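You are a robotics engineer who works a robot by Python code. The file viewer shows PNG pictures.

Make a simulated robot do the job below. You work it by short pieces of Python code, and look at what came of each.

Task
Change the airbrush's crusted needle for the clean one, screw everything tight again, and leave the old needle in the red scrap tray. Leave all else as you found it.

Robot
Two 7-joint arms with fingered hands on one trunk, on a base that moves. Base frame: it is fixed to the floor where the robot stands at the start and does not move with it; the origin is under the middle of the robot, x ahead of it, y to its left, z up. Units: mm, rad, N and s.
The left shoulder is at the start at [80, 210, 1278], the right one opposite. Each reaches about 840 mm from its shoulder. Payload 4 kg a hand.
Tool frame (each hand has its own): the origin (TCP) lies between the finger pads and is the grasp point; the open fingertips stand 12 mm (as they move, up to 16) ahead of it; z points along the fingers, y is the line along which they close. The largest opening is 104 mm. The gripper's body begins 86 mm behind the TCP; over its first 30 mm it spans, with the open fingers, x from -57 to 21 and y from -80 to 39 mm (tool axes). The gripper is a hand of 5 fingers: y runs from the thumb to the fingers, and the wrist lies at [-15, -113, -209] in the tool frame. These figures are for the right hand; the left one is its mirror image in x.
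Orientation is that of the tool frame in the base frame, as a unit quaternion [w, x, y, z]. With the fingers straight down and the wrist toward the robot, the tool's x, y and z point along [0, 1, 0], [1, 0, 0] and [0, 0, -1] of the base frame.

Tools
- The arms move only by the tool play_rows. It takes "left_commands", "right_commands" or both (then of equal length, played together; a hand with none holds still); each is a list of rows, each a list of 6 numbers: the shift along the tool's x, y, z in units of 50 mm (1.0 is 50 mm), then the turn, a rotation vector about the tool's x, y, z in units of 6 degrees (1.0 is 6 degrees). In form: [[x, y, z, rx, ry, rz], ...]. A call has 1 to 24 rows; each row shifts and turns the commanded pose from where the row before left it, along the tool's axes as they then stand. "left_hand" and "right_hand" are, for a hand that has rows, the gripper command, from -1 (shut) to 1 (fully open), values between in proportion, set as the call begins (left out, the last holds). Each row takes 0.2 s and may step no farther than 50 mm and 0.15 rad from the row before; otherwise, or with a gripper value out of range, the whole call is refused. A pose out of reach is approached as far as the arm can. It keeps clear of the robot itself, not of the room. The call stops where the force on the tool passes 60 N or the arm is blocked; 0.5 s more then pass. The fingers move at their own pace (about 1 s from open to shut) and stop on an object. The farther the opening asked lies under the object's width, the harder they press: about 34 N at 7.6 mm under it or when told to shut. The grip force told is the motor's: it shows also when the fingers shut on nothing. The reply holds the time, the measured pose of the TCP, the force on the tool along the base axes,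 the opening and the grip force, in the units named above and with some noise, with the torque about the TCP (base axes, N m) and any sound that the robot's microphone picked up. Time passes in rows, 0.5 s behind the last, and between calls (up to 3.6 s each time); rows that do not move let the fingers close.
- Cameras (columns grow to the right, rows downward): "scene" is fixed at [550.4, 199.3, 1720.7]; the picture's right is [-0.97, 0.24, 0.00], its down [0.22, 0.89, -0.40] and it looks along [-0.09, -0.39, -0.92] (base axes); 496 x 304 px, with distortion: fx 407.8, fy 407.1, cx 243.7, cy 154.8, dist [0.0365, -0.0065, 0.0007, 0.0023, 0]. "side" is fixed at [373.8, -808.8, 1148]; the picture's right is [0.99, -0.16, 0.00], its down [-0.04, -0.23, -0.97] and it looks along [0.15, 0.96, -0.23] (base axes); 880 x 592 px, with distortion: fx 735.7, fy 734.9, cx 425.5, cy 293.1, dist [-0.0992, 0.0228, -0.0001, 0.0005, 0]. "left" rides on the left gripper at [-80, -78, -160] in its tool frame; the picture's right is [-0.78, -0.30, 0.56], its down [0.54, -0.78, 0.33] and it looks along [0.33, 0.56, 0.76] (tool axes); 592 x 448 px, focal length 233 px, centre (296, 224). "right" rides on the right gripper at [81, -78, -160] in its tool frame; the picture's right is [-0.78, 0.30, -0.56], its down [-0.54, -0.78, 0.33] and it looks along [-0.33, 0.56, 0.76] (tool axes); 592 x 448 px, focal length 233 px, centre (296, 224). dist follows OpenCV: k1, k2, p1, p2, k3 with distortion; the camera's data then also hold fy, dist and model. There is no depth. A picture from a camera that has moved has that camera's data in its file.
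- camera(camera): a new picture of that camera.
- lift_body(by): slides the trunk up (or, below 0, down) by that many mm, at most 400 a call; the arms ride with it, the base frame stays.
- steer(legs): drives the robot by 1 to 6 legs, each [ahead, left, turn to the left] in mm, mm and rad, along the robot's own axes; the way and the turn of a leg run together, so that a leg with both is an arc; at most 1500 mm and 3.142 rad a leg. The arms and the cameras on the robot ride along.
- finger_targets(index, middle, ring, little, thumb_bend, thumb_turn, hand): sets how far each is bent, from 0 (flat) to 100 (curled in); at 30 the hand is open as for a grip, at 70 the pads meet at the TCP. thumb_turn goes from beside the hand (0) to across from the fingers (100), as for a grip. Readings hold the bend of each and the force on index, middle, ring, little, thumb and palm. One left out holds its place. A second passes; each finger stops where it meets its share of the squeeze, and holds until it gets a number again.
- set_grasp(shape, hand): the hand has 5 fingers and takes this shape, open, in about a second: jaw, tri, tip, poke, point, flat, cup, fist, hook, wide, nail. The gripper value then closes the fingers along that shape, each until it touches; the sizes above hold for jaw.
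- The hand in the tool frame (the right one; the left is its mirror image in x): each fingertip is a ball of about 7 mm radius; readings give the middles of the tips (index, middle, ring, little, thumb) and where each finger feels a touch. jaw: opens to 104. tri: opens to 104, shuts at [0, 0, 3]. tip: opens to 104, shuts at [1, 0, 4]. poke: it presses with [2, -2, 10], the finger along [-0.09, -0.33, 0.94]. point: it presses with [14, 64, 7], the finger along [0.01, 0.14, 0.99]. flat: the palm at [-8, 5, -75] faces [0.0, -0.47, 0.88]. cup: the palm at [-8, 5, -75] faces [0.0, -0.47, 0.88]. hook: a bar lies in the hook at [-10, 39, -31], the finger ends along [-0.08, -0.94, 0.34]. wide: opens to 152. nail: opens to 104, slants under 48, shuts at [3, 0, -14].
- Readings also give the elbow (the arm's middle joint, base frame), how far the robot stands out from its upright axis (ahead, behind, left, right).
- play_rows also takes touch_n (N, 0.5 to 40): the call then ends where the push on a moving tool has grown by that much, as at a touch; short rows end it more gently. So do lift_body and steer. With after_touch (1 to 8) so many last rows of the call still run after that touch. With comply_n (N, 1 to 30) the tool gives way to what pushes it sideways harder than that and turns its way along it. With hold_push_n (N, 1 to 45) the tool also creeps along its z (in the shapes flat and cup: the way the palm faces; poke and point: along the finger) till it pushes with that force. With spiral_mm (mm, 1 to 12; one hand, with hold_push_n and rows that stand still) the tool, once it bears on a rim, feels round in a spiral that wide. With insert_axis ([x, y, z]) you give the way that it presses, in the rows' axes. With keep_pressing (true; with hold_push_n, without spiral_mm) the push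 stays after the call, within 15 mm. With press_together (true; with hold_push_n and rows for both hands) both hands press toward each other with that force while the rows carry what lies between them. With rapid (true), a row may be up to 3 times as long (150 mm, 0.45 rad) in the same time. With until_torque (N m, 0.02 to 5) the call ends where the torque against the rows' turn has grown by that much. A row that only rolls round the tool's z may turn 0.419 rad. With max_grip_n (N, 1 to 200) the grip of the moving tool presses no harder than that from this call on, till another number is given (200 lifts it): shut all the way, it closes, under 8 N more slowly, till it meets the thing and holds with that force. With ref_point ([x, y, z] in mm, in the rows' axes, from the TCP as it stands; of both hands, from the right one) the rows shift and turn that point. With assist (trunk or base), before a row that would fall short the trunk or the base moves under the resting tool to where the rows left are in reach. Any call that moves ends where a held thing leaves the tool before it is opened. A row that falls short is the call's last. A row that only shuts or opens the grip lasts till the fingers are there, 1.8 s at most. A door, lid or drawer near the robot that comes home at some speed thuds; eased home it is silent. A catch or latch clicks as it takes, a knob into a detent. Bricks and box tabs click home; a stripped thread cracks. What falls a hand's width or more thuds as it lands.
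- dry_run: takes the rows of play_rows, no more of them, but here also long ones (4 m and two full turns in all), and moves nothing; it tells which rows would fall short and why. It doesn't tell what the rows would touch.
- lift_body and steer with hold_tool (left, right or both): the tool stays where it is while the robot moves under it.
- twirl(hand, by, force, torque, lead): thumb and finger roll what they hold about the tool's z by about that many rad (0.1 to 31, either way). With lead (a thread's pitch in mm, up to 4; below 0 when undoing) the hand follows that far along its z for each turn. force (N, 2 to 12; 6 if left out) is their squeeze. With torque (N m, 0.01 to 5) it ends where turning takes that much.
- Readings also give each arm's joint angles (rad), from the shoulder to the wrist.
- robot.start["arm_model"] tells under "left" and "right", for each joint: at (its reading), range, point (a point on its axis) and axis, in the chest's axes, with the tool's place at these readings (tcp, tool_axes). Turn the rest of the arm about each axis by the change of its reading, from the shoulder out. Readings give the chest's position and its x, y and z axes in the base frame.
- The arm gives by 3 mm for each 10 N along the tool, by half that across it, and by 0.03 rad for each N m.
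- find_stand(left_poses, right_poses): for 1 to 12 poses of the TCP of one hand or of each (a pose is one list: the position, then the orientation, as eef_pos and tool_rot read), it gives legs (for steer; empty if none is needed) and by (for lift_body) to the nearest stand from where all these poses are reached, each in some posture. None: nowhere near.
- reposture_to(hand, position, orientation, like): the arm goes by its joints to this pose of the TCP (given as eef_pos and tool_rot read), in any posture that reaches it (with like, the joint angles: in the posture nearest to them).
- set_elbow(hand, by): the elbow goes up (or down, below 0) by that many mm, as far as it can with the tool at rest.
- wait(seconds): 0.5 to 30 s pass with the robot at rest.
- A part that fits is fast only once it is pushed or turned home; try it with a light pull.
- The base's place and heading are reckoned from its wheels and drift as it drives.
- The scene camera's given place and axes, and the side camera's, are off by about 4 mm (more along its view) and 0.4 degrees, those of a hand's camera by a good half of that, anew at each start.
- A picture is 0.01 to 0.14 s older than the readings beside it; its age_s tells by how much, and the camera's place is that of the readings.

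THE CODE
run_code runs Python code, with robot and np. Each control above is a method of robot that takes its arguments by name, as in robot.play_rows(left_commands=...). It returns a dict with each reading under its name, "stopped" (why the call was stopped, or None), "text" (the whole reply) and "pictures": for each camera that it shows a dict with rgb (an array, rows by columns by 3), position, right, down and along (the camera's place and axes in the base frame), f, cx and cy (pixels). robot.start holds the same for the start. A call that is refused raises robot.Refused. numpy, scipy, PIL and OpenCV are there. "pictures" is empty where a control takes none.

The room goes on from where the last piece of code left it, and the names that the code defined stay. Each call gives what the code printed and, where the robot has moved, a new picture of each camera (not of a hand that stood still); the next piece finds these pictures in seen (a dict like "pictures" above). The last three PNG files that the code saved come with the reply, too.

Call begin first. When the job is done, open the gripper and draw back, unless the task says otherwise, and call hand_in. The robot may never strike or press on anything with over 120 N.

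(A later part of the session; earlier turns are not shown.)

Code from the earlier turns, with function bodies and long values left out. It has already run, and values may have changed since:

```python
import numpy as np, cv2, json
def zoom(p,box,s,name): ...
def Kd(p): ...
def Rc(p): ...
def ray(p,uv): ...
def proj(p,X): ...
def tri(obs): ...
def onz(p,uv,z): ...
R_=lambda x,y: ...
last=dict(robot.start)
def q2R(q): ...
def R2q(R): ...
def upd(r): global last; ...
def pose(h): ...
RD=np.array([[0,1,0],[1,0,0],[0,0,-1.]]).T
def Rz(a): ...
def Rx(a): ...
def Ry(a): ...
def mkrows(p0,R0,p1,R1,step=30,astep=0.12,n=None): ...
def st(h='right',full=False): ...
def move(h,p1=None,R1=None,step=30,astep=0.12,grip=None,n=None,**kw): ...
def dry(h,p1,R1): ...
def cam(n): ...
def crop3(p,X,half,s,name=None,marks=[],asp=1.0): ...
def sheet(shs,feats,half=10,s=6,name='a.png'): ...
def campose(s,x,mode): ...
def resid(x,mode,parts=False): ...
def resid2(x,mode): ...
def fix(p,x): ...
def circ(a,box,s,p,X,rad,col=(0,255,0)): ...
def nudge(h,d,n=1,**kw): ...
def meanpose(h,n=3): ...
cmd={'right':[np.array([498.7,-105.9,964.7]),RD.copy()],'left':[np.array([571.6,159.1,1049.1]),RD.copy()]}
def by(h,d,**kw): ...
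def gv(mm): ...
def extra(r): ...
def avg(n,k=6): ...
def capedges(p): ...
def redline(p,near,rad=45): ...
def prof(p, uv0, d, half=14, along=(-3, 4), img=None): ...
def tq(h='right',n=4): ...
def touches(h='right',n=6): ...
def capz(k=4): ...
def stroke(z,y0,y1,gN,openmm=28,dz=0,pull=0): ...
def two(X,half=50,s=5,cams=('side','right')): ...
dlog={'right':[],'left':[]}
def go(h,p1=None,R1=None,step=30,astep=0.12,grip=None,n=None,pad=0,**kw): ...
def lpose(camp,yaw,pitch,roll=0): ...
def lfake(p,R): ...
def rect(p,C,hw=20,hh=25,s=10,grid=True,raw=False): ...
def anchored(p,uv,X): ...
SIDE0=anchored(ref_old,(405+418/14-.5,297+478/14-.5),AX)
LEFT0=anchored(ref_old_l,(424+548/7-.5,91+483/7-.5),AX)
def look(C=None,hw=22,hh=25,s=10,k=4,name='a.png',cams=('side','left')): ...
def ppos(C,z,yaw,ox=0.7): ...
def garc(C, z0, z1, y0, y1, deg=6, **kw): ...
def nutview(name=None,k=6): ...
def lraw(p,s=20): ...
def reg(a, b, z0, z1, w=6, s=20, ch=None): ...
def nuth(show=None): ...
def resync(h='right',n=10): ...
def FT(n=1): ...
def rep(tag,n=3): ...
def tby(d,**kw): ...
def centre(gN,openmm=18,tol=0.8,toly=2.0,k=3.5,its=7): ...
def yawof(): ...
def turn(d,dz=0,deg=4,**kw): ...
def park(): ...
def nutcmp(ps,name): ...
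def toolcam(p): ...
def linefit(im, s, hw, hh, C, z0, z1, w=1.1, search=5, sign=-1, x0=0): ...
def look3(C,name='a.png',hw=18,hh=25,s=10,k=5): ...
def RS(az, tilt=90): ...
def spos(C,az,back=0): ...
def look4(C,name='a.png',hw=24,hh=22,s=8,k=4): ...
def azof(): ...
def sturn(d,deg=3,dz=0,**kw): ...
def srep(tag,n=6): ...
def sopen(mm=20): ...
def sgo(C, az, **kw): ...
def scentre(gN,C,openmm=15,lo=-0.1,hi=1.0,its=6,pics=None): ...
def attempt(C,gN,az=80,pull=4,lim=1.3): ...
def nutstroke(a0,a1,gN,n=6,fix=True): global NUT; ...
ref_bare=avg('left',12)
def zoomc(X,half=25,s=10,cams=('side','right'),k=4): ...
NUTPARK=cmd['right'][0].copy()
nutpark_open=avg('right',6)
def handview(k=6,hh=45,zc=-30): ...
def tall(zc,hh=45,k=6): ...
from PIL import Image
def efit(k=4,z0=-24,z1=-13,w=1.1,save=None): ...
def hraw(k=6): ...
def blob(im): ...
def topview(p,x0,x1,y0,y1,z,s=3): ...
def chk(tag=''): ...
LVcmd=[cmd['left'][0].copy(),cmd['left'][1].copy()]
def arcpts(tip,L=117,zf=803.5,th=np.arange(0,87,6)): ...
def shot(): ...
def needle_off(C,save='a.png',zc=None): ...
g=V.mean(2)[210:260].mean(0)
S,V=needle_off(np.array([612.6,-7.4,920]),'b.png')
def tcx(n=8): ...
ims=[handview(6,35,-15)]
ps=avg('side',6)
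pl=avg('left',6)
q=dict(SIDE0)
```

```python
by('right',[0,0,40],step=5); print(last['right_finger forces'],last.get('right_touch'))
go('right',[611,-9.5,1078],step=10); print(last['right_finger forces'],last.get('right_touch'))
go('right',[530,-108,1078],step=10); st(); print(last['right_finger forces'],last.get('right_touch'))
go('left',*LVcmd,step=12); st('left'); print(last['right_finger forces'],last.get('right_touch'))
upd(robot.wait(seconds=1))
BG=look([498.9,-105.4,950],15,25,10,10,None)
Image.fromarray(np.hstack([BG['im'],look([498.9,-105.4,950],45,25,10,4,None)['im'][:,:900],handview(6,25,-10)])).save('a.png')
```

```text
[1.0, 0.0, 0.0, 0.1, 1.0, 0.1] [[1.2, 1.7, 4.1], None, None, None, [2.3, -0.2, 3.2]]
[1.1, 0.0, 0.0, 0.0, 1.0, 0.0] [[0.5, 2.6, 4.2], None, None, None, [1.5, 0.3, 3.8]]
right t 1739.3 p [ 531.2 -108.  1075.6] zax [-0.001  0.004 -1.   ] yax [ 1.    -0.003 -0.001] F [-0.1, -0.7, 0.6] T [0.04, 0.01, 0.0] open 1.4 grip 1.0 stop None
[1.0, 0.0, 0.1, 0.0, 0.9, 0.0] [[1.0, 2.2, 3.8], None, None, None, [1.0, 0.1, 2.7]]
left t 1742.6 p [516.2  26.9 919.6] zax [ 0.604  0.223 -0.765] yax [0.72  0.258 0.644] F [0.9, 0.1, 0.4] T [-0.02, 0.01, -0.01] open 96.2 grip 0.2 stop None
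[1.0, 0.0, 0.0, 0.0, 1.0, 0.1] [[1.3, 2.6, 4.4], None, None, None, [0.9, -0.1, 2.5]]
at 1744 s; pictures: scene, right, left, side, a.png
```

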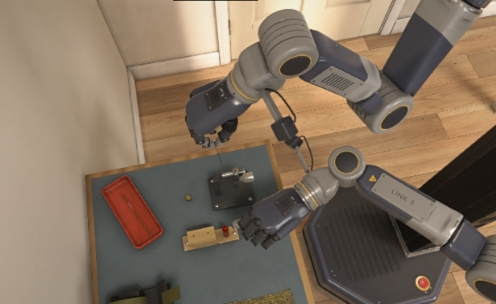

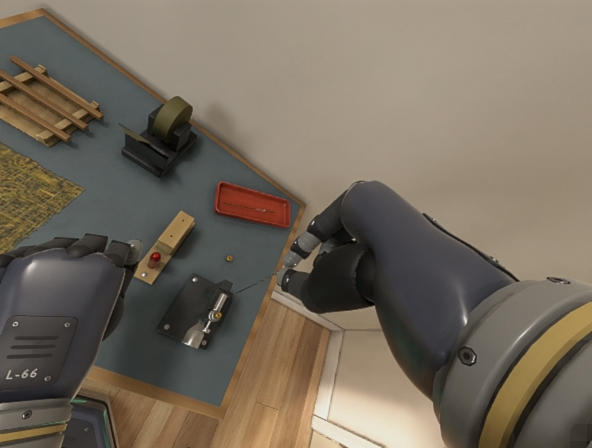

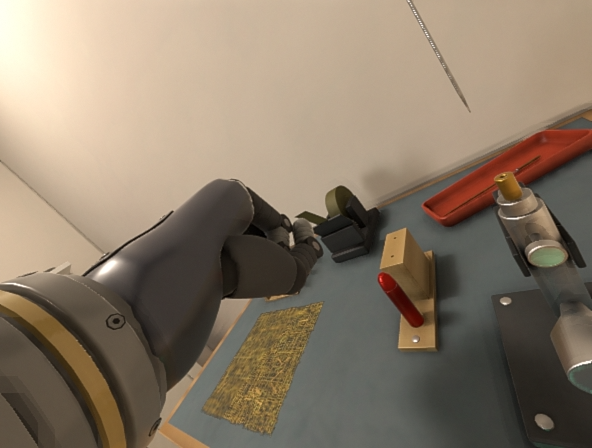

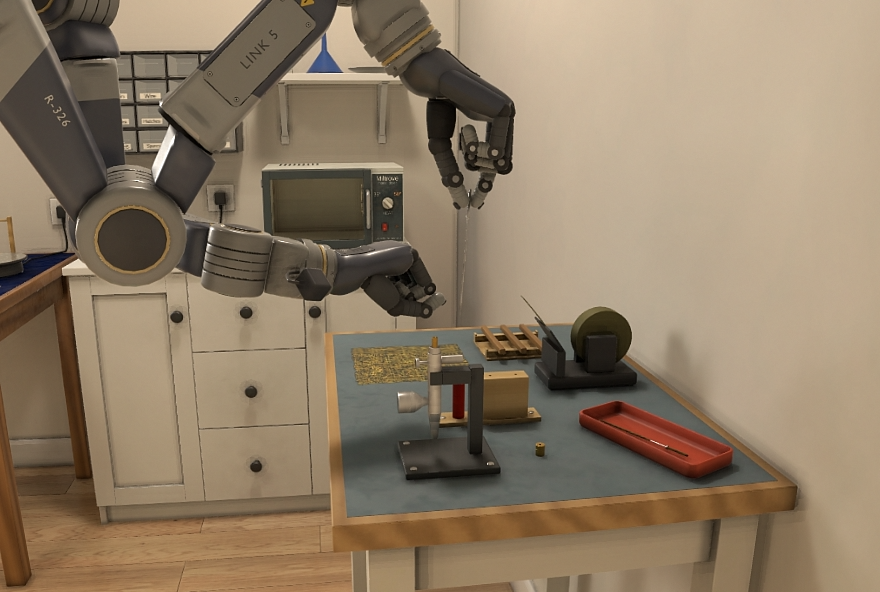

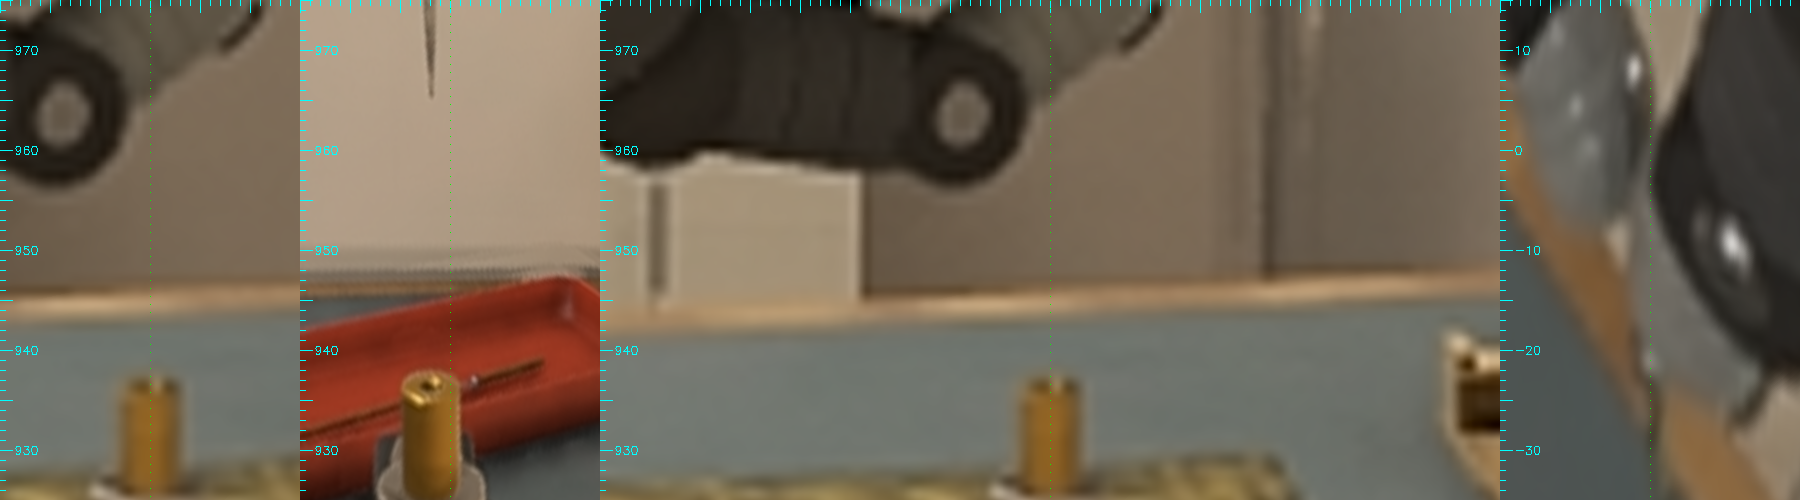

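```python
BGS=avg('side',16)['f32'].copy()
go('right',[497.3,-107.5,1072],Ry(-3.5)@RD,step=4,astep=0.01); upd(robot.wait(seconds=1))
from scipy.ndimage import gaussian_filter1d, gaussian_filter
def nview(k=12,zc=990,hh=65,save='a.png'):
    C=[498.9,-105.4,zc]
    a=avg('side',k)['f32']; g=(a[330:420,250:400].mean((0,1))/BGS[330:420,250:400].mean((0,1)))
    q=dict(SIDE0); q['f32']=a; S,_=rect(q,C,15,hh,8,raw=True)
    q2=dict(SIDE0); q2['f32']=np.clip(128+4*(a-BGS*g),0,255); D=rect(q2,C,15,hh,8)
    l=avg('left',6); q3=dict(LEFT0); q3['f32']=l['f32']
    im=np.hstack([rect(q,C,15,hh,8),D,rect(q3,C,15,hh,8)])
    if save: Image.fromarray(im).save(save)
    return im
nview(); print(last['right_finger forces'],last.get('right_touch'))
```

```text
[1.0, 0.0, 0.0, 0.0, 1.0, 0.0] [[1.7, 1.7, 4.0], None, None, None, [1.8, -0.3, 3.3]]
at 1747 s; pictures: scene, right, side, a.png
```

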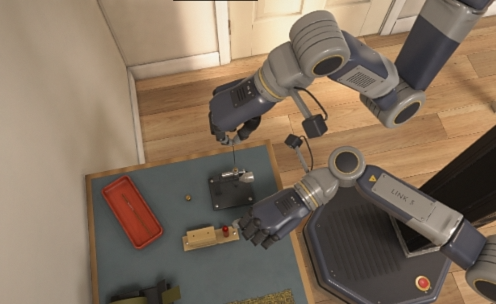

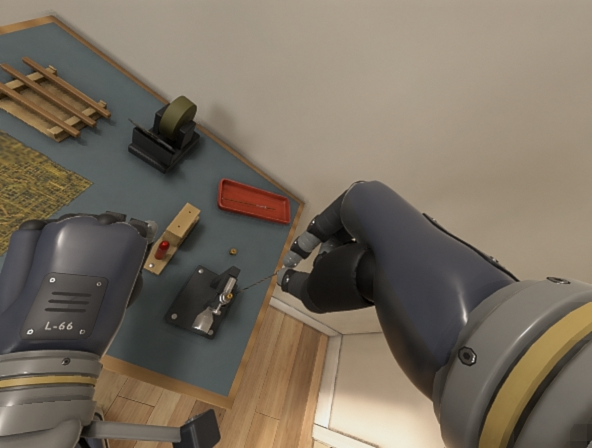

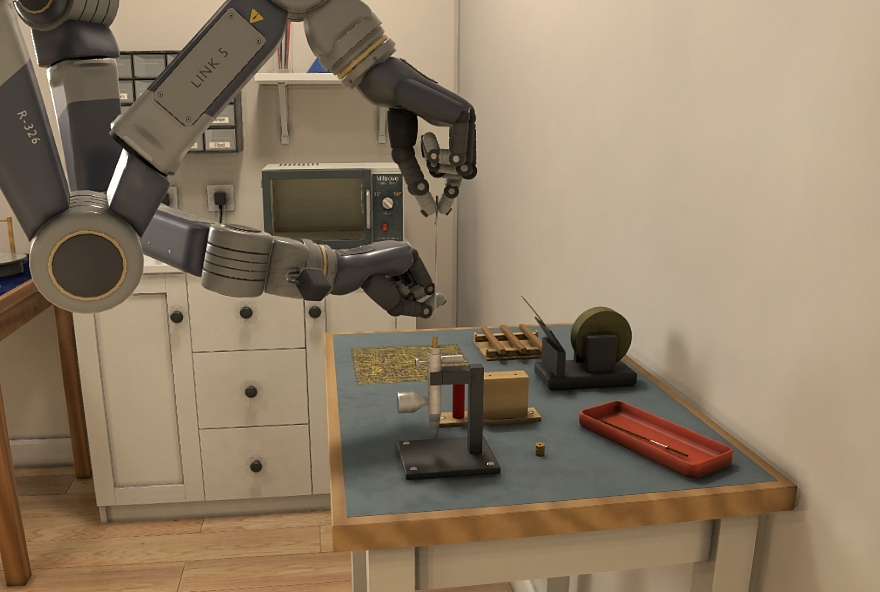

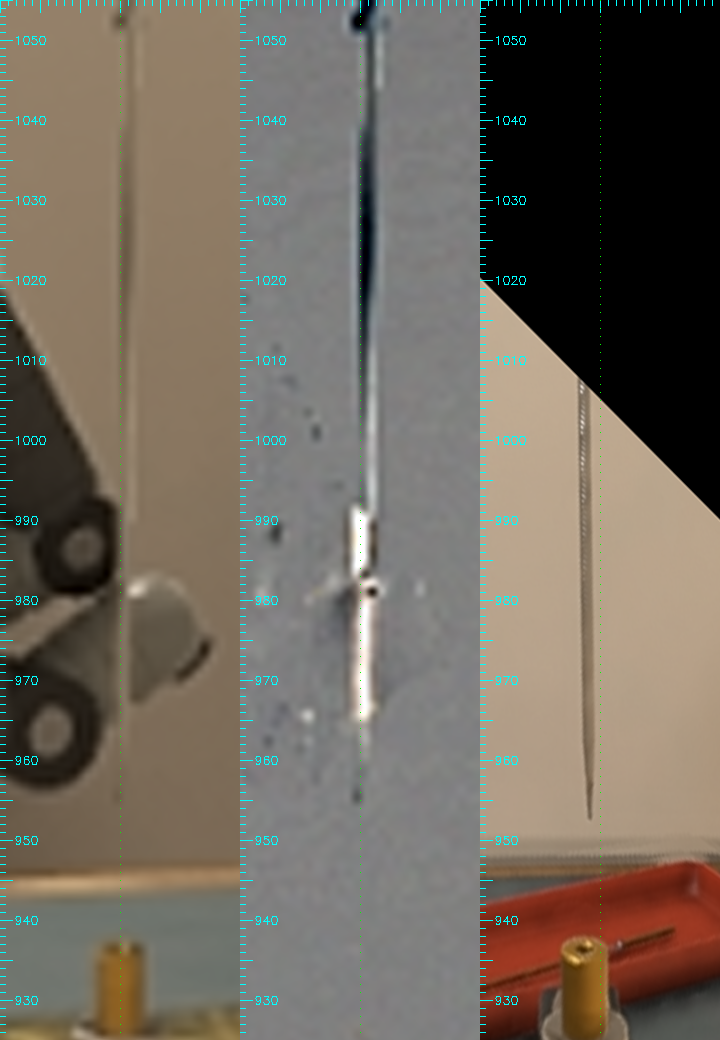

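```python
def zview(k=12,zc=945,hh=16,s=22,hw=8,save='a.png'):
    C=[498.9,-105.4,zc]
    a=avg('side',k)['f32']; g=(a[330:420,250:400].mean((0,1))/BGS[330:420,250:400].mean((0,1)))
    q=dict(SIDE0); q['f32']=a
    q2=dict(SIDE0); q2['f32']=np.clip(128+3*(a-BGS*g),0,255)
    l=avg('left',6); q3=dict(LEFT0); q3['f32']=l['f32']
    im=np.hstack([rect(q,C,hw,hh,s),rect(q2,C,hw,hh,s),rect(q3,C,hw,hh,s)])
    if save: Image.fromarray(im).save(save)
    return im
by('right',[-0.1,0.7,-12],step=3); upd(robot.wait(seconds=1))
zview(); print(last['right_finger forces'],last.get('right_touch'))
```

```text
[1.1, 0.0, 0.0, 0.1, 1.0, 0.0] [[1.4, 2.1, 4.0], None, None, None, [1.5, 0.8, 2.8]]
at 1749 s; pictures: scene, right, side, a.png
```

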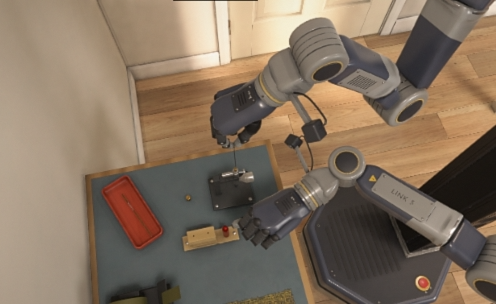

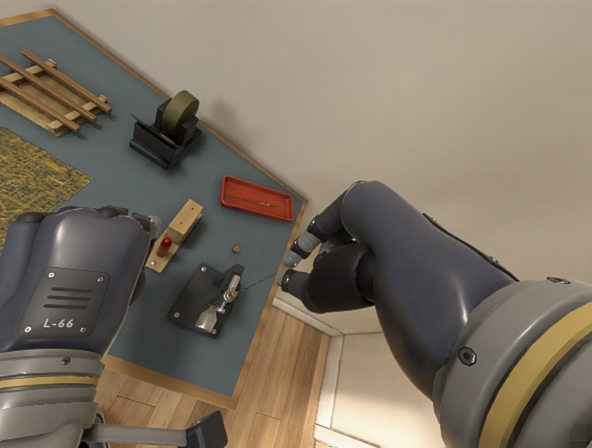

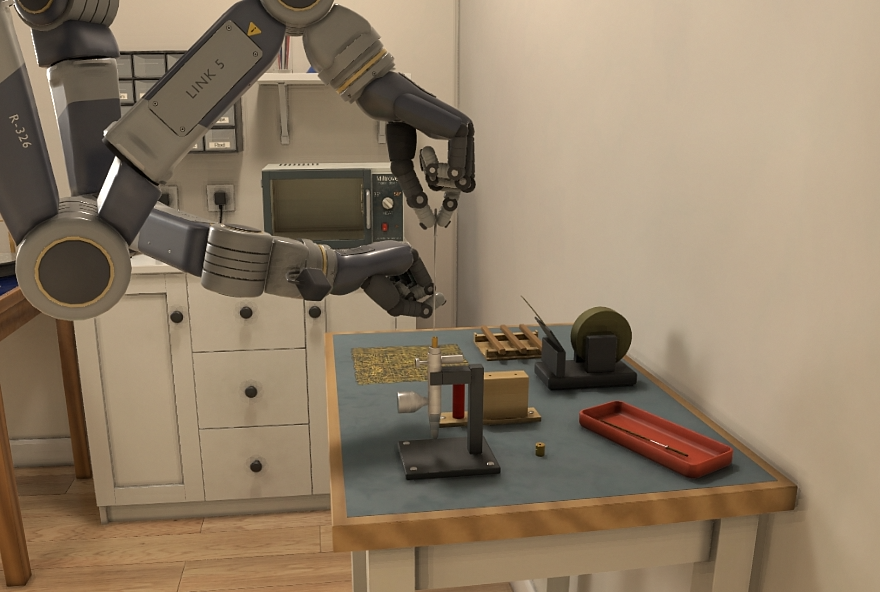

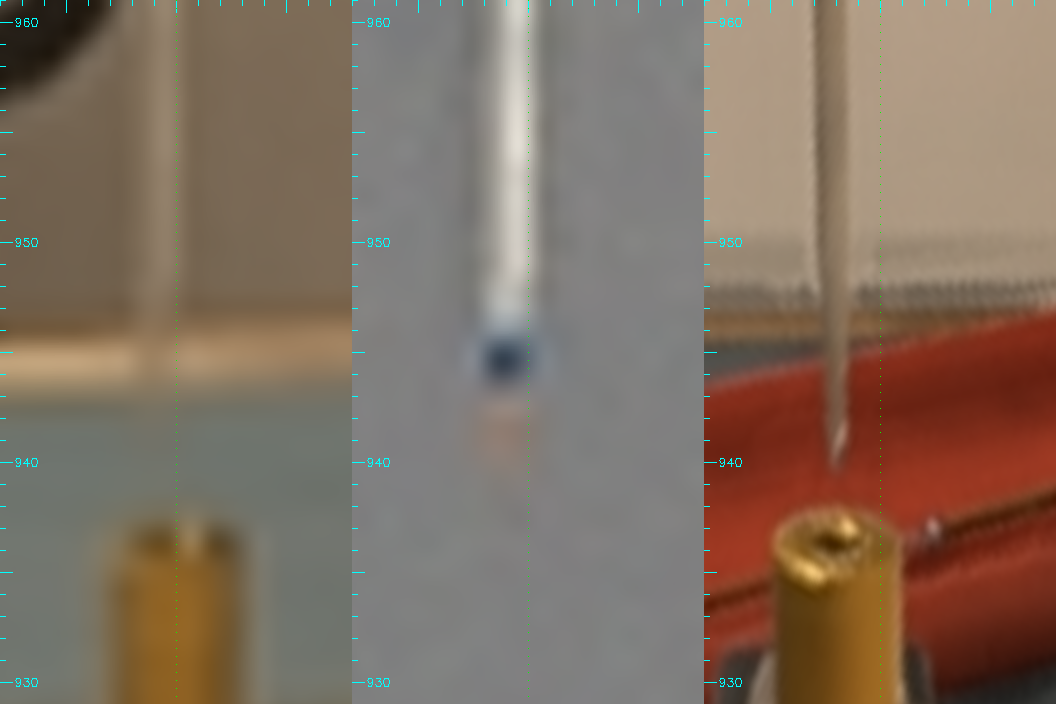

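```python
by('right',[0.8,0,-1.5],n=2); upd(robot.wait(seconds=1))
zview(); print(last['right_finger forces'],last.get('right_touch'))
```

```text
[1.0, 0.1, 0.1, 0.0, 1.0, 0.0] [[1.0, 2.3, 4.0], None, None, None, [0.3, 0.2, 2.3]]
at 1751 s; pictures: scene, side, a.png
```

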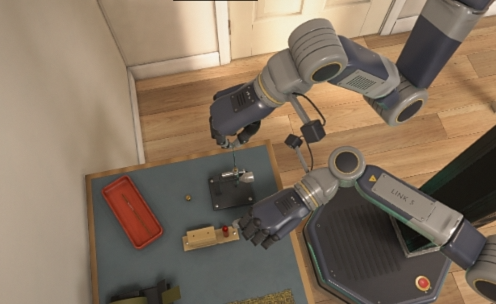

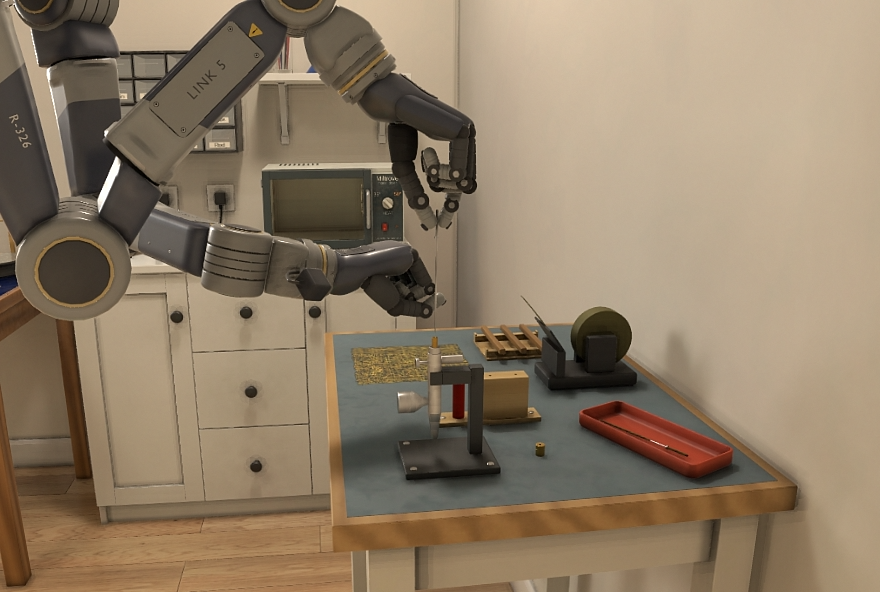

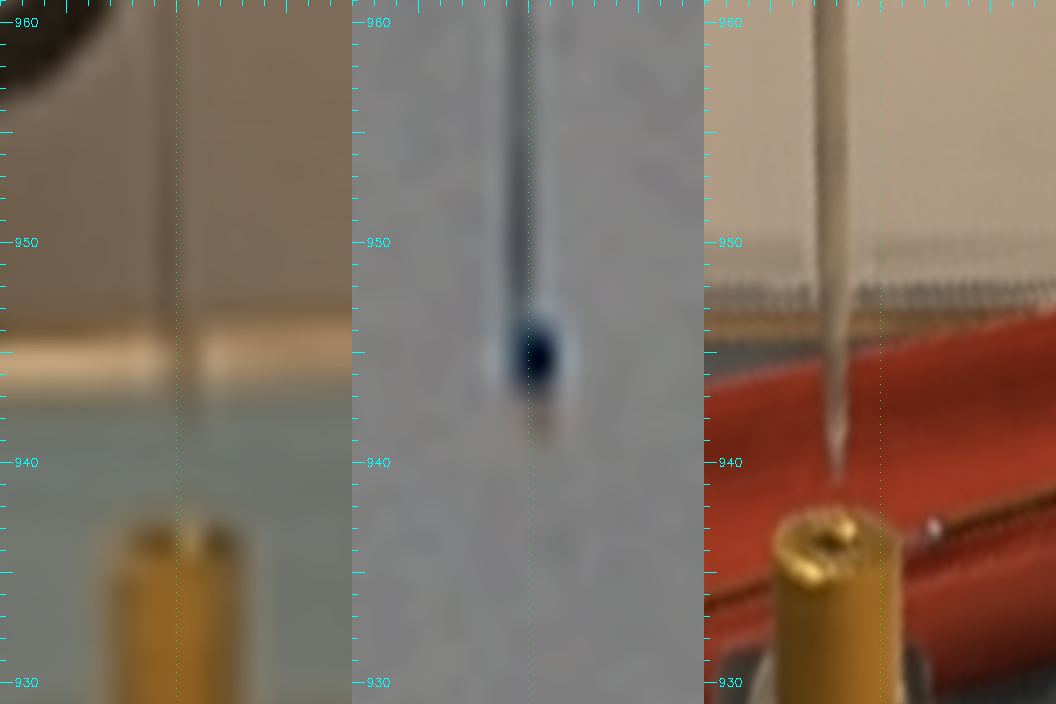

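```python
by('right',[0,0,-2],n=3); a=zview(save=None,k=8,hh=12,s=18,zc=941)
by('right',[0,0,-2],n=3); b=zview(save=None,k=8,hh=12,s=18,zc=941)
print(last['right_finger forces'],last.get('right_touch'),last['right_contact_force'])
Image.fromarray(np.vstack([a,b])).save('a.png')
```

```text
[1.0, 0.1, 0.1, 0.0, 1.0, 0.1] [[1.1, 1.6, 3.8], None, None, None, [0.8, 0.2, 3.1]] [-0.2, 0.7, -0.3]
at 1752 s; pictures: scene, right, side, a.png
```

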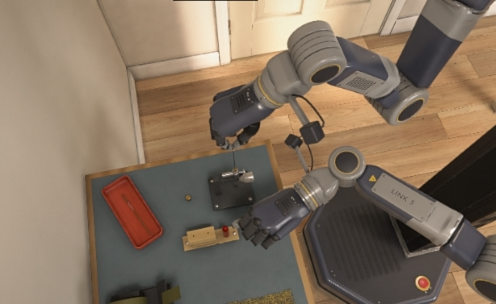

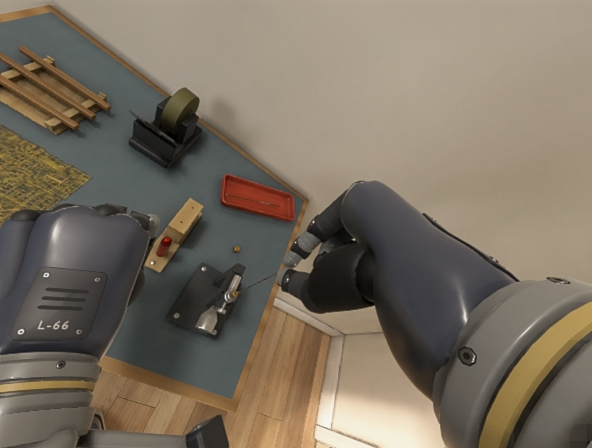

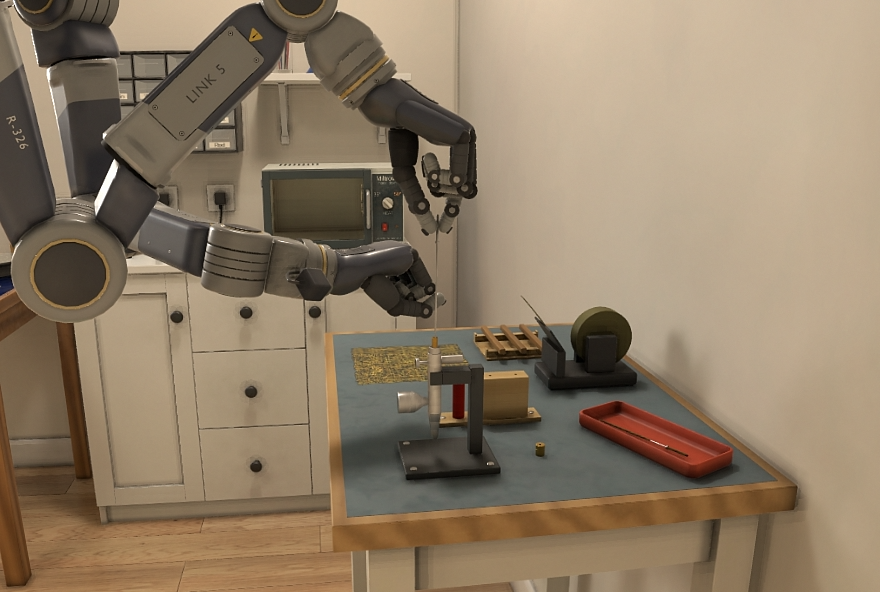

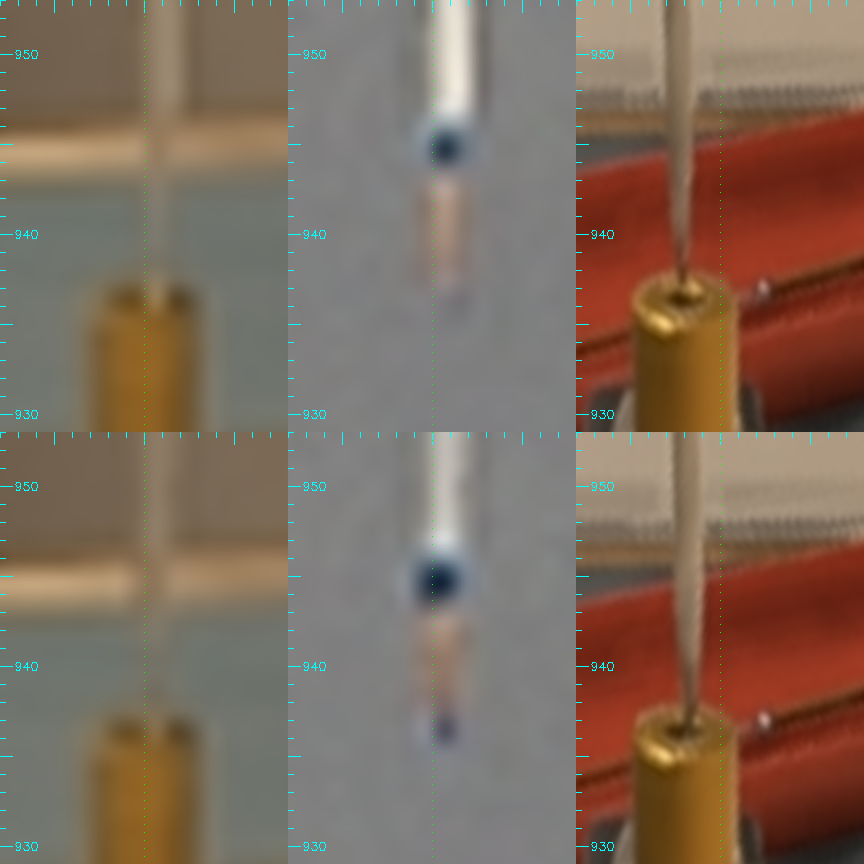

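```python
hv=[handview(4,25,-10)]
by('right',[-0.4,0,-6],step=1); hv.append(handview(4,25,-10)); a=zview(save=None,k=6,hh=12,s=18,zc=941)
print(last['right_finger forces'],last.get('right_touch'),FT(2)[0].round(2))
by('right',[0,0,-12],step=1.5); hv.append(handview(4,25,-10))
print(last['right_finger forces'],last.get('right_touch'),FT(2)[0].round(2))
Image.fromarray(np.hstack(hv)).save('b.png'); Image.fromarray(a).save('c.png')
nview(zc=990);
```

```text
[1.0, 0.0, 0.0, 0.0, 1.0, 0.1] [[1.1, 2.2, 3.4], None, None, None, [0.8, 0.4, 3.7]] [0.1  0.21 0.03]
[1.0, 0.0, 0.0, 0.1, 1.0, 0.0] [[0.8, 1.6, 3.5], None, None, None, [1.1, 0.0, 3.1]] [ 0.03 -0.03  0.01]
at 1758 s; pictures: scene, right, side, b.png, c.png, a.png
```

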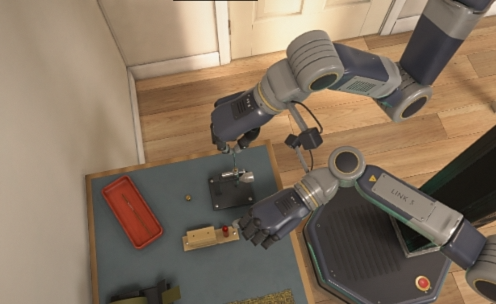

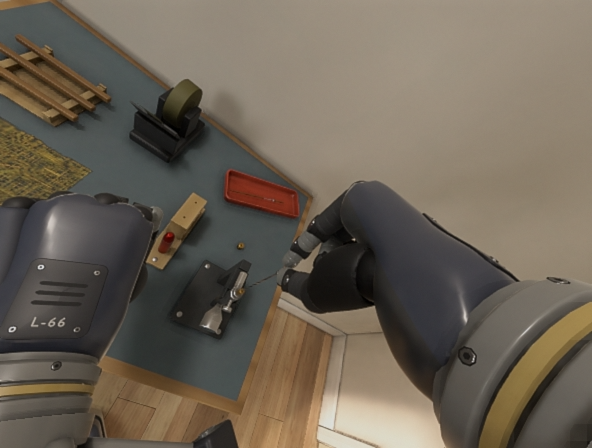

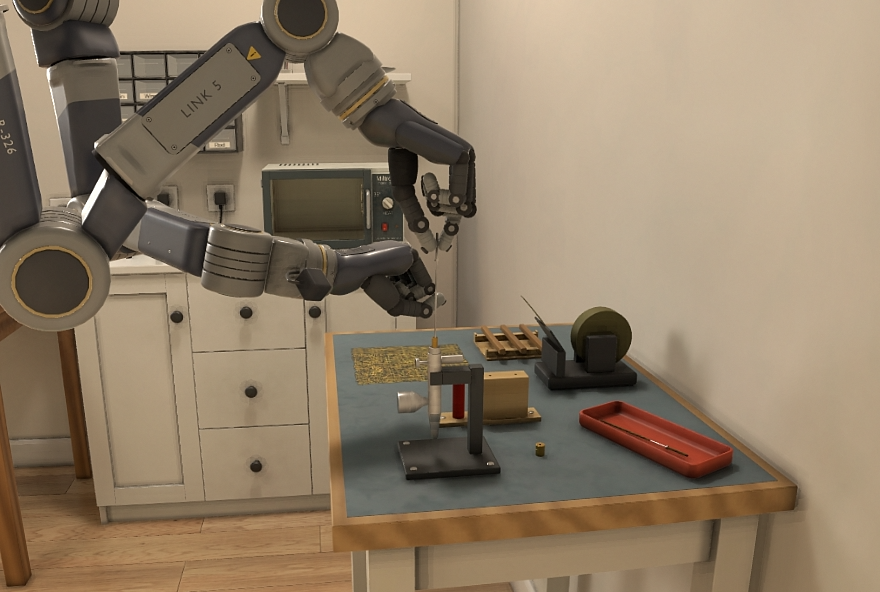

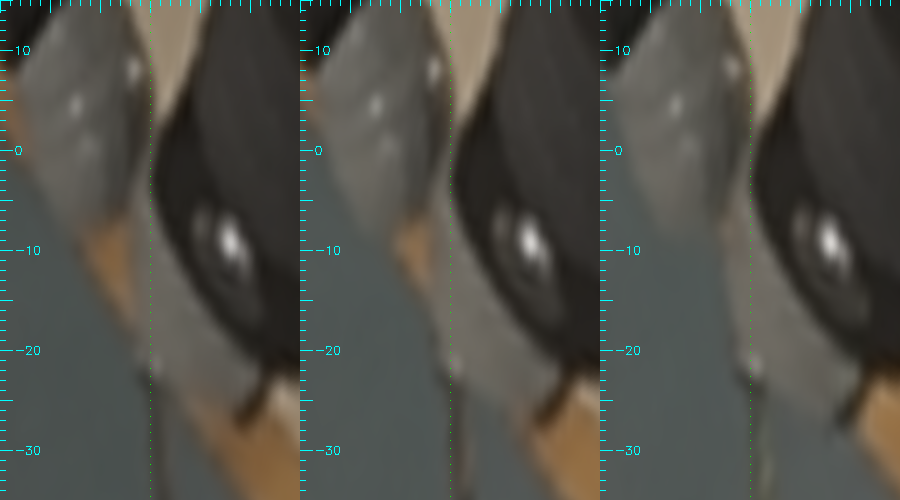

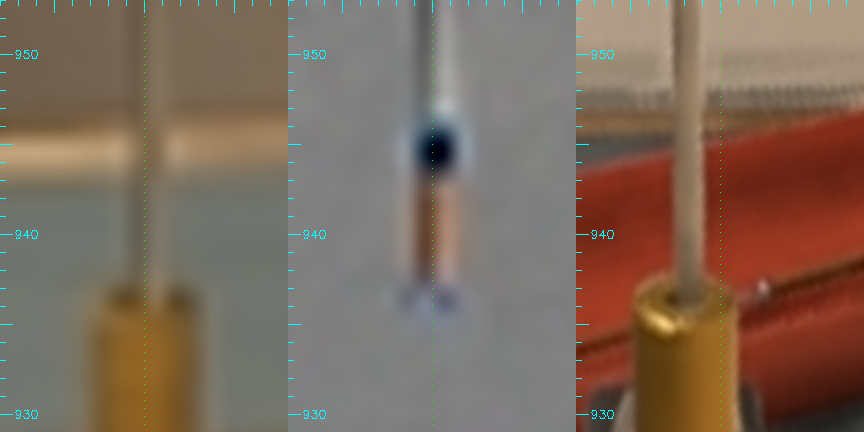

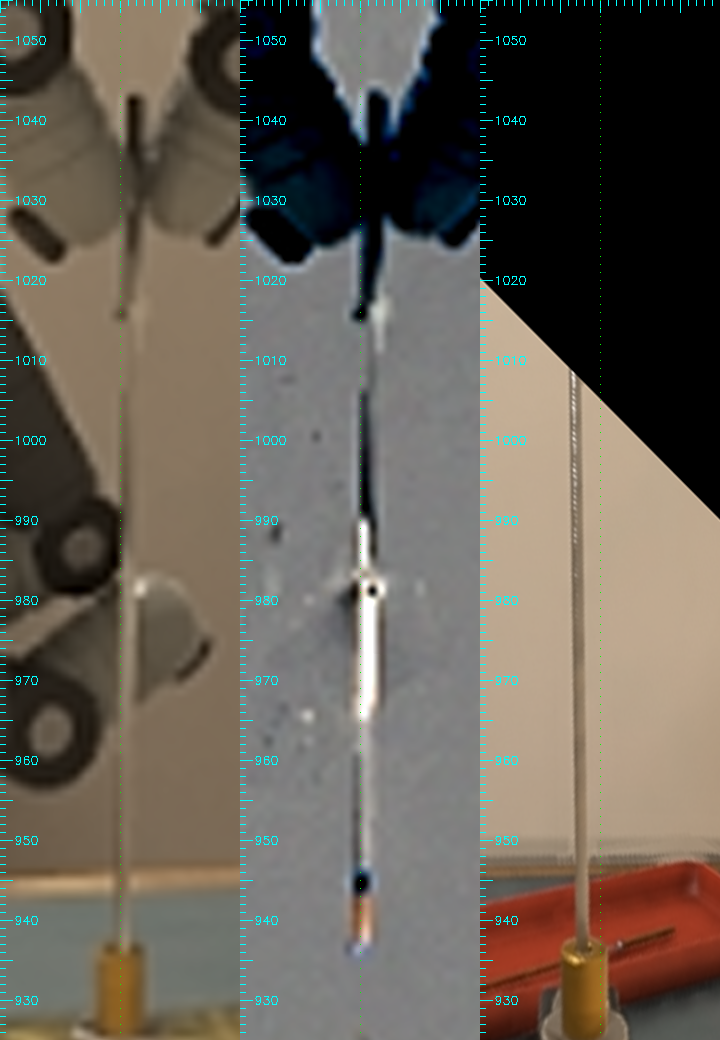

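```python
ims=[]
by('right',[-1.3,-0.6,-20],step=2); print(last['right_finger forces'],last.get('right_touch'),FT(1)[0].round(2)); ims.append(tall(985,hh=55,k=4))
by('right',[0,0,-25],step=2.5); print(last['right_finger forces'],last.get('right_touch'),FT(1)[0].round(2)); ims.append(tall(985,hh=55,k=4))
by('right',[0,0,-25],step=2.5); print(last['right_finger forces'],last.get('right_touch'),FT(1)[0].round(2)); ims.append(tall(985,hh=55,k=4))
Image.fromarray(np.hstack(ims)).save('a.png'); print(cmd['right'][0])
```

```text
[1.0, 0.1, 0.0, 0.0, 1.0, 0.0] [[1.3, 1.3, 3.6], None, None, None, [0.4, -0.6, 3.1]] [ 0.04 -0.16 -0.03]
[1.0, 0.1, 0.0, 0.0, 1.1, 0.1] [[1.6, 2.9, 4.6], None, None, None, [1.0, 0.5, 2.6]] [-0.09  0.1  -0.  ]
[0.8, 0.0, 0.0, 0.1, 0.8, 0.0] [[1.4, 1.9, 3.8], None, None, None, [0.5, -0.3, 2.7]] [ 0.03  0.24 -0.33]
[ 496.3 -107.4  966.5]
at 1766 s; pictures: scene, right, side, a.png
```

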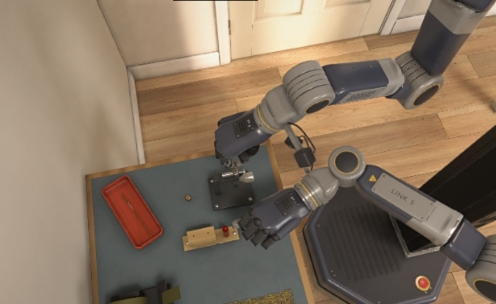

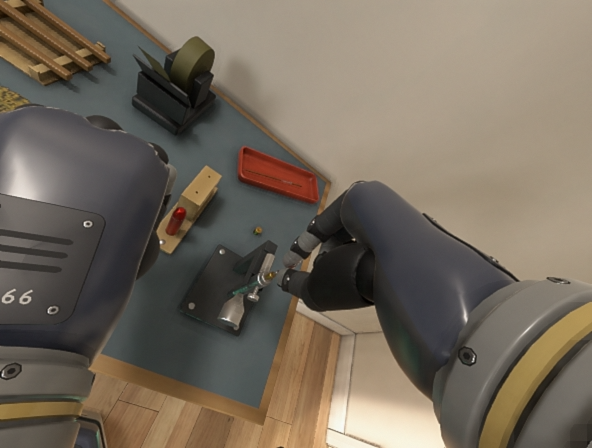

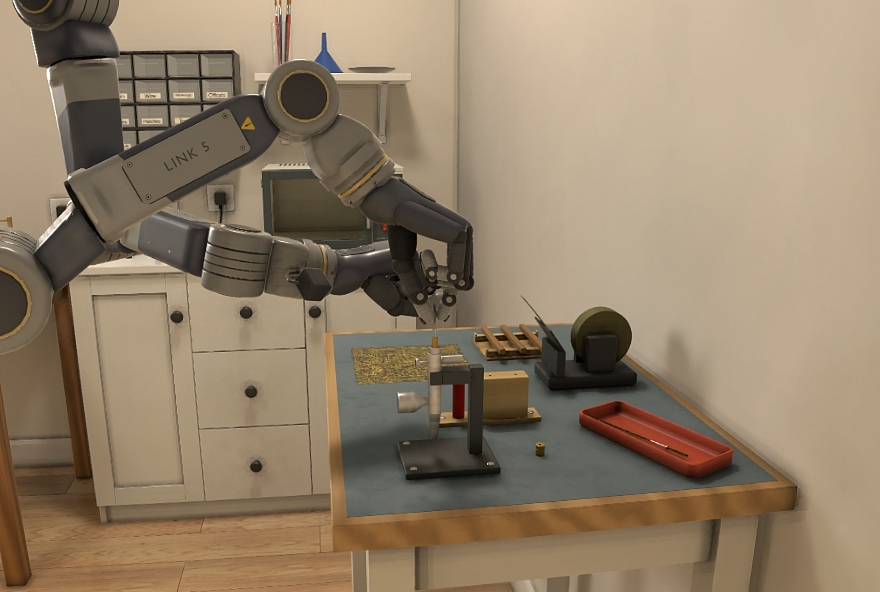

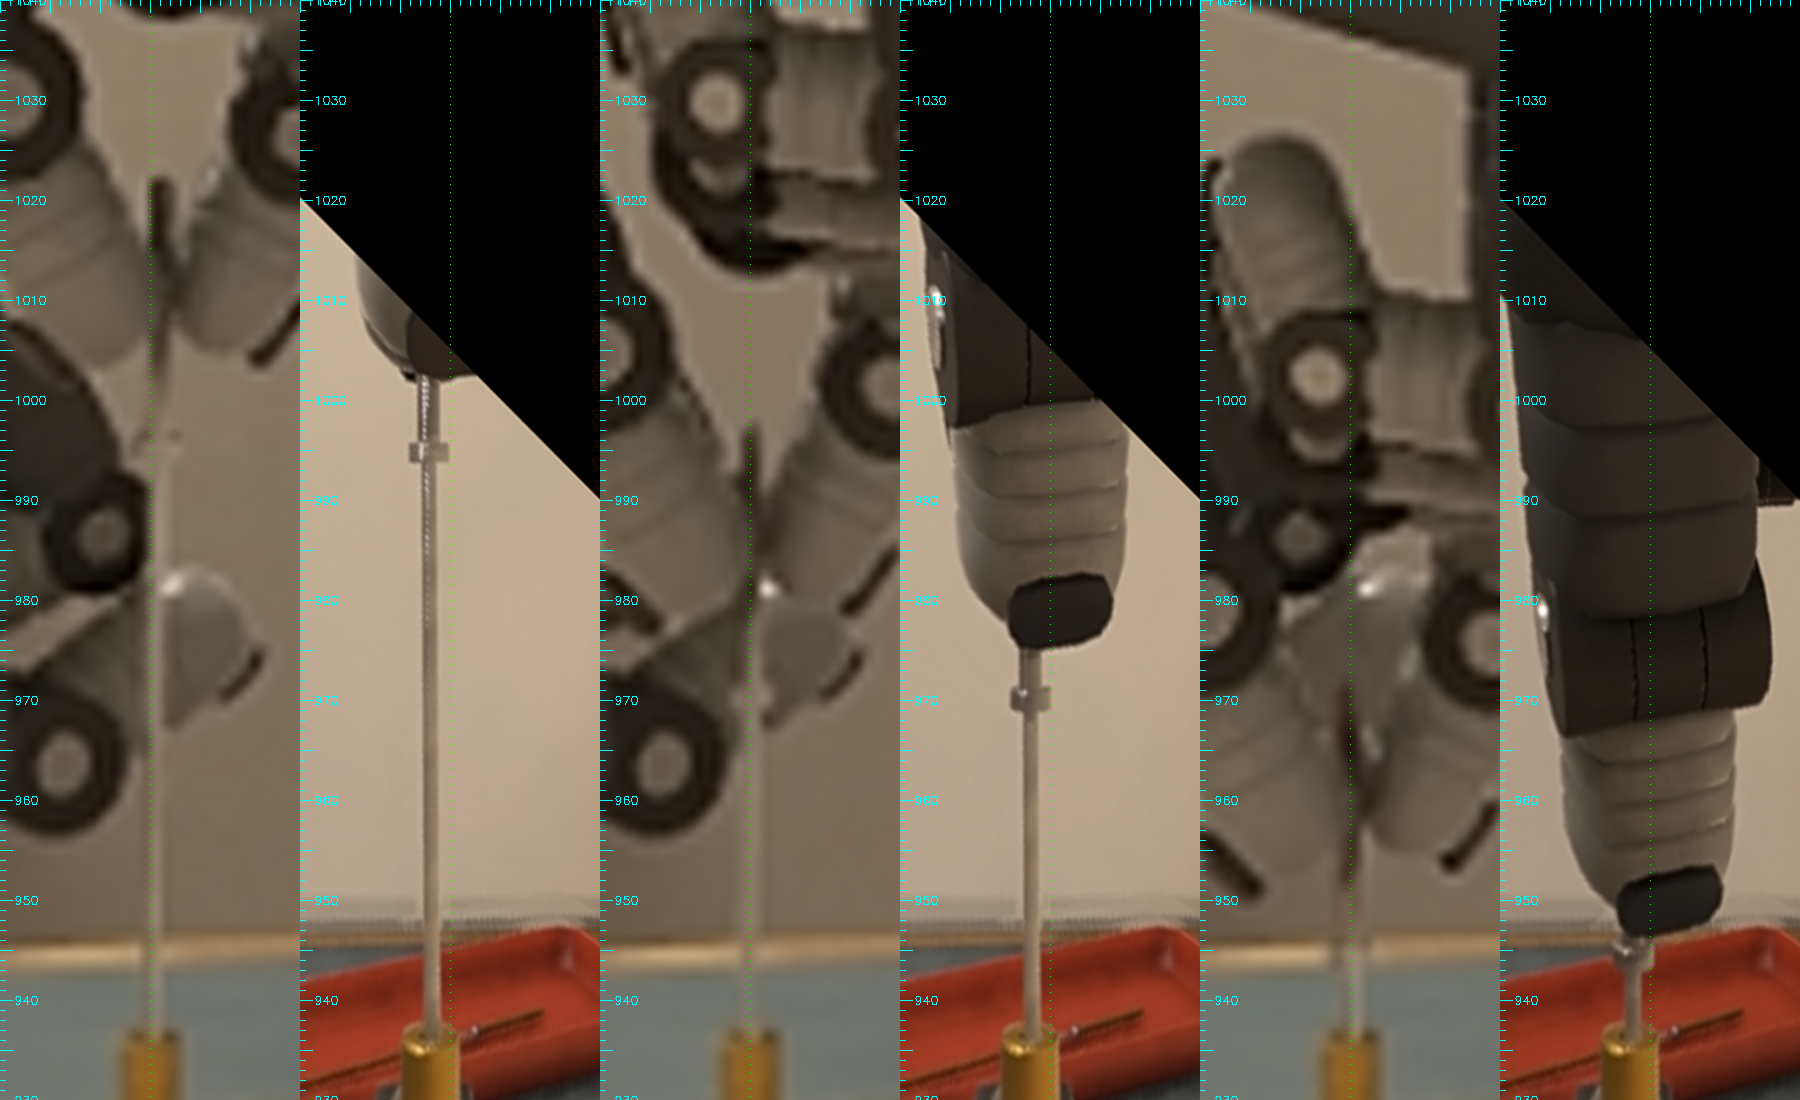

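```python
by('right',[0,0,-6.5],step=0.8); print(last['right_finger forces'],last.get('right_touch'),FT(2)[0].round(2))
by('right',[0,0,-1.5],step=0.4); print(last['right_finger forces'],last.get('right_touch'),FT(2)[0].round(2))
r=go('right',grip=gv(14),n=5); extra(r)
by('right',[0,0,35],step=7)
L=look([498.9,-105.4,946],12,25,14,10,None)
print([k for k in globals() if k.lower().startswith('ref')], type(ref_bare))
Image.fromarray(L['im']).save('a.png')
```

```text
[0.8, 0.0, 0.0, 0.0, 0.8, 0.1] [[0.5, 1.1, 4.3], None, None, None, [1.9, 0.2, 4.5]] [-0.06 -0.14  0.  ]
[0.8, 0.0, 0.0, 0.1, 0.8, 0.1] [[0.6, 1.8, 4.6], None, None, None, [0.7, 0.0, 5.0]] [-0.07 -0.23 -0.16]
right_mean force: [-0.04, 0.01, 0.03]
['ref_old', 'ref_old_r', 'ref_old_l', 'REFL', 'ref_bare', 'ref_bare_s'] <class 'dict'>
at 1775 s; pictures: scene, right, side, a.png
```

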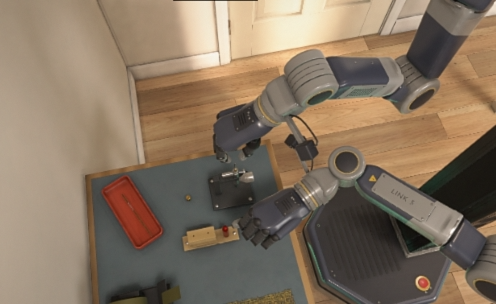

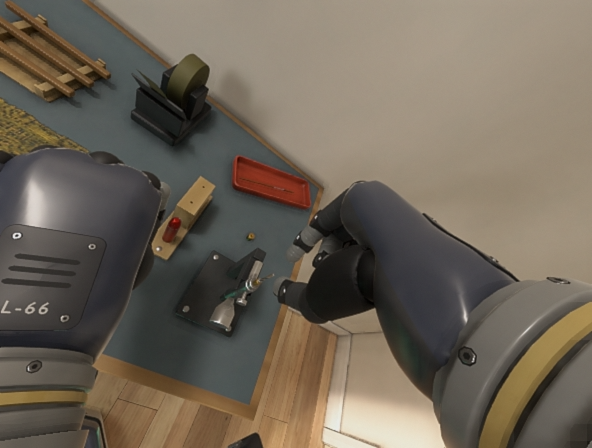

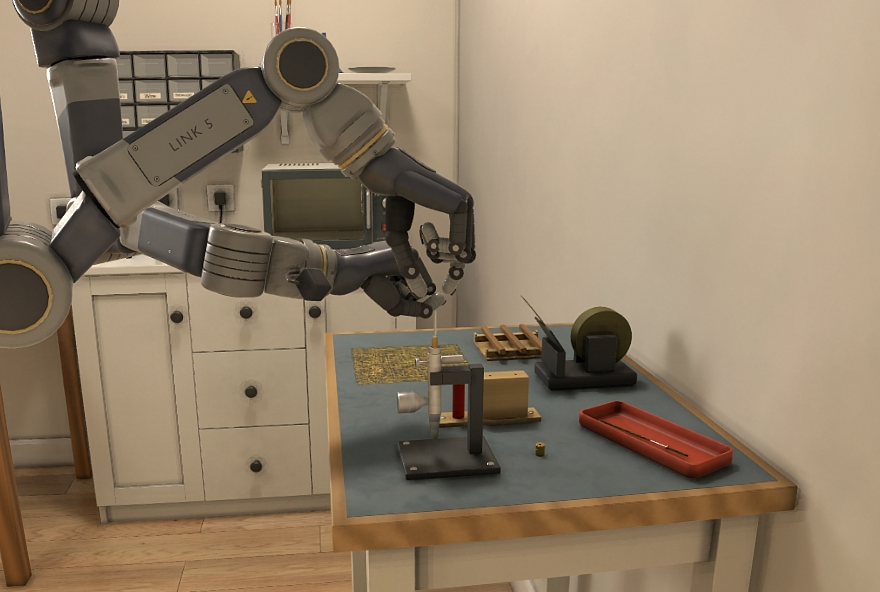

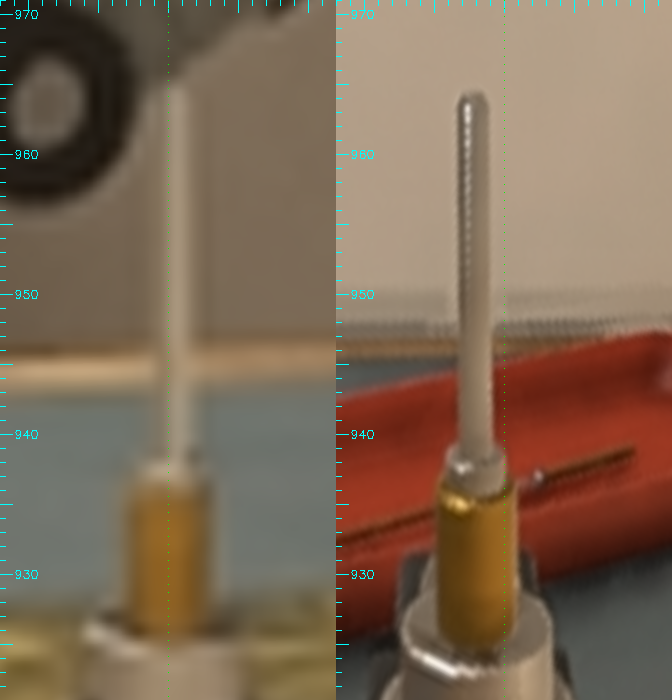

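```python
CLEAN_L=L
go('right',[498,-107,1010],RD,step=10)
print(dry('right',[612.7,-112,1000],Rz(90)@RD)[:100])
go('right',[612.7,-112,1000],Rz(90)@RD,step=15,astep=0.12,grip=gv(22)); st(full=True)
z0=pose('right')[0][2]
r=upd(robot.lift_body(by=-88,hold_tool='left')); print(r['stopped'],last['chest position']); st(); st('left')
cmd['right'][0]=cmd['right'][0]+[0,0,pose('right')[0][2]-z0]
print(dry('right',NUTPARK,Rz(90)@RD)[:100])
go('right',[612.7,-112,835],step=15); st(); print(np.round(dlog['right'][-4:],1), type(nutpark_open), NUTPARK)
```

```text
every row is in reach
right fingertips at the last pose, as now bent (base frame): [[612.0, -99.0, 9
right t 1779.5 p [ 614.6 -113.3  997.5] zax [ 0.002 -0.004 -1.   ] yax [ 0.     1.    -0.004] F [0.4, -0.2, 0.1] T [0.01, 0.0, -0.03] open 20.4 grip 0.0 stop None
  tips [[-0.6, 18.5, 3.7], [-8.2, -3.5, -47.1], [-25.1, -6.9, -54.9], [-36.1, -8.0, -61.9], [0.2, -19.1, 2.7]] ff [0.1, 0.1, 0.0, 0.0, 0.0, 0.0] bend [61.0, 93.0, 95.0, 96.0, 62.0, 100.0] j [-0.044, 1.063, 0.225, 0.646, 0.45, -1.719, -1.571]
None [3.4, -0.7, 1227.9]
right t 1781.5 p [ 614.3 -113.9  911.5] zax [ 0.004 -0.004 -1.   ] yax [ 0.002  1.    -0.004] F [0.2, -0.4, 0.3] T [-0.02, 0.02, 0.0] open 20.4 grip 0.0 stop None
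left t 1781.5 p [516.3  27.1 919.8] zax [ 0.604  0.223 -0.765] yax [0.72  0.258 0.644] F [0.0, 0.0, 0.7] T [-0.02, -0.02, 0.01] open 96.2 grip 0.1 stop None
every row is in reach
right fingertips at the last pose, as now bent (base frame): [[613.0, -93.0, 8
right t 1783.3 p [ 616.  -114.1  831.1] zax [ 0.004 -0.004 -1.   ] yax [ 0.002  1.    -0.004] F [-0.5, 0.4, -0.4] T [0.02, 0.01, -0.01] open 20.4 grip 0.1 stop None
[[ 3.2 -0.6 -2.4]
 [ 1.9  0.8 -2.3]
 [ 1.9 -1.3 -2.5]
 [ 3.3 -2.1 -3.9]] <class 'dict'> [ 612.7  -112.    812.15]
at 1783 s; pictures: scene, right, side
```

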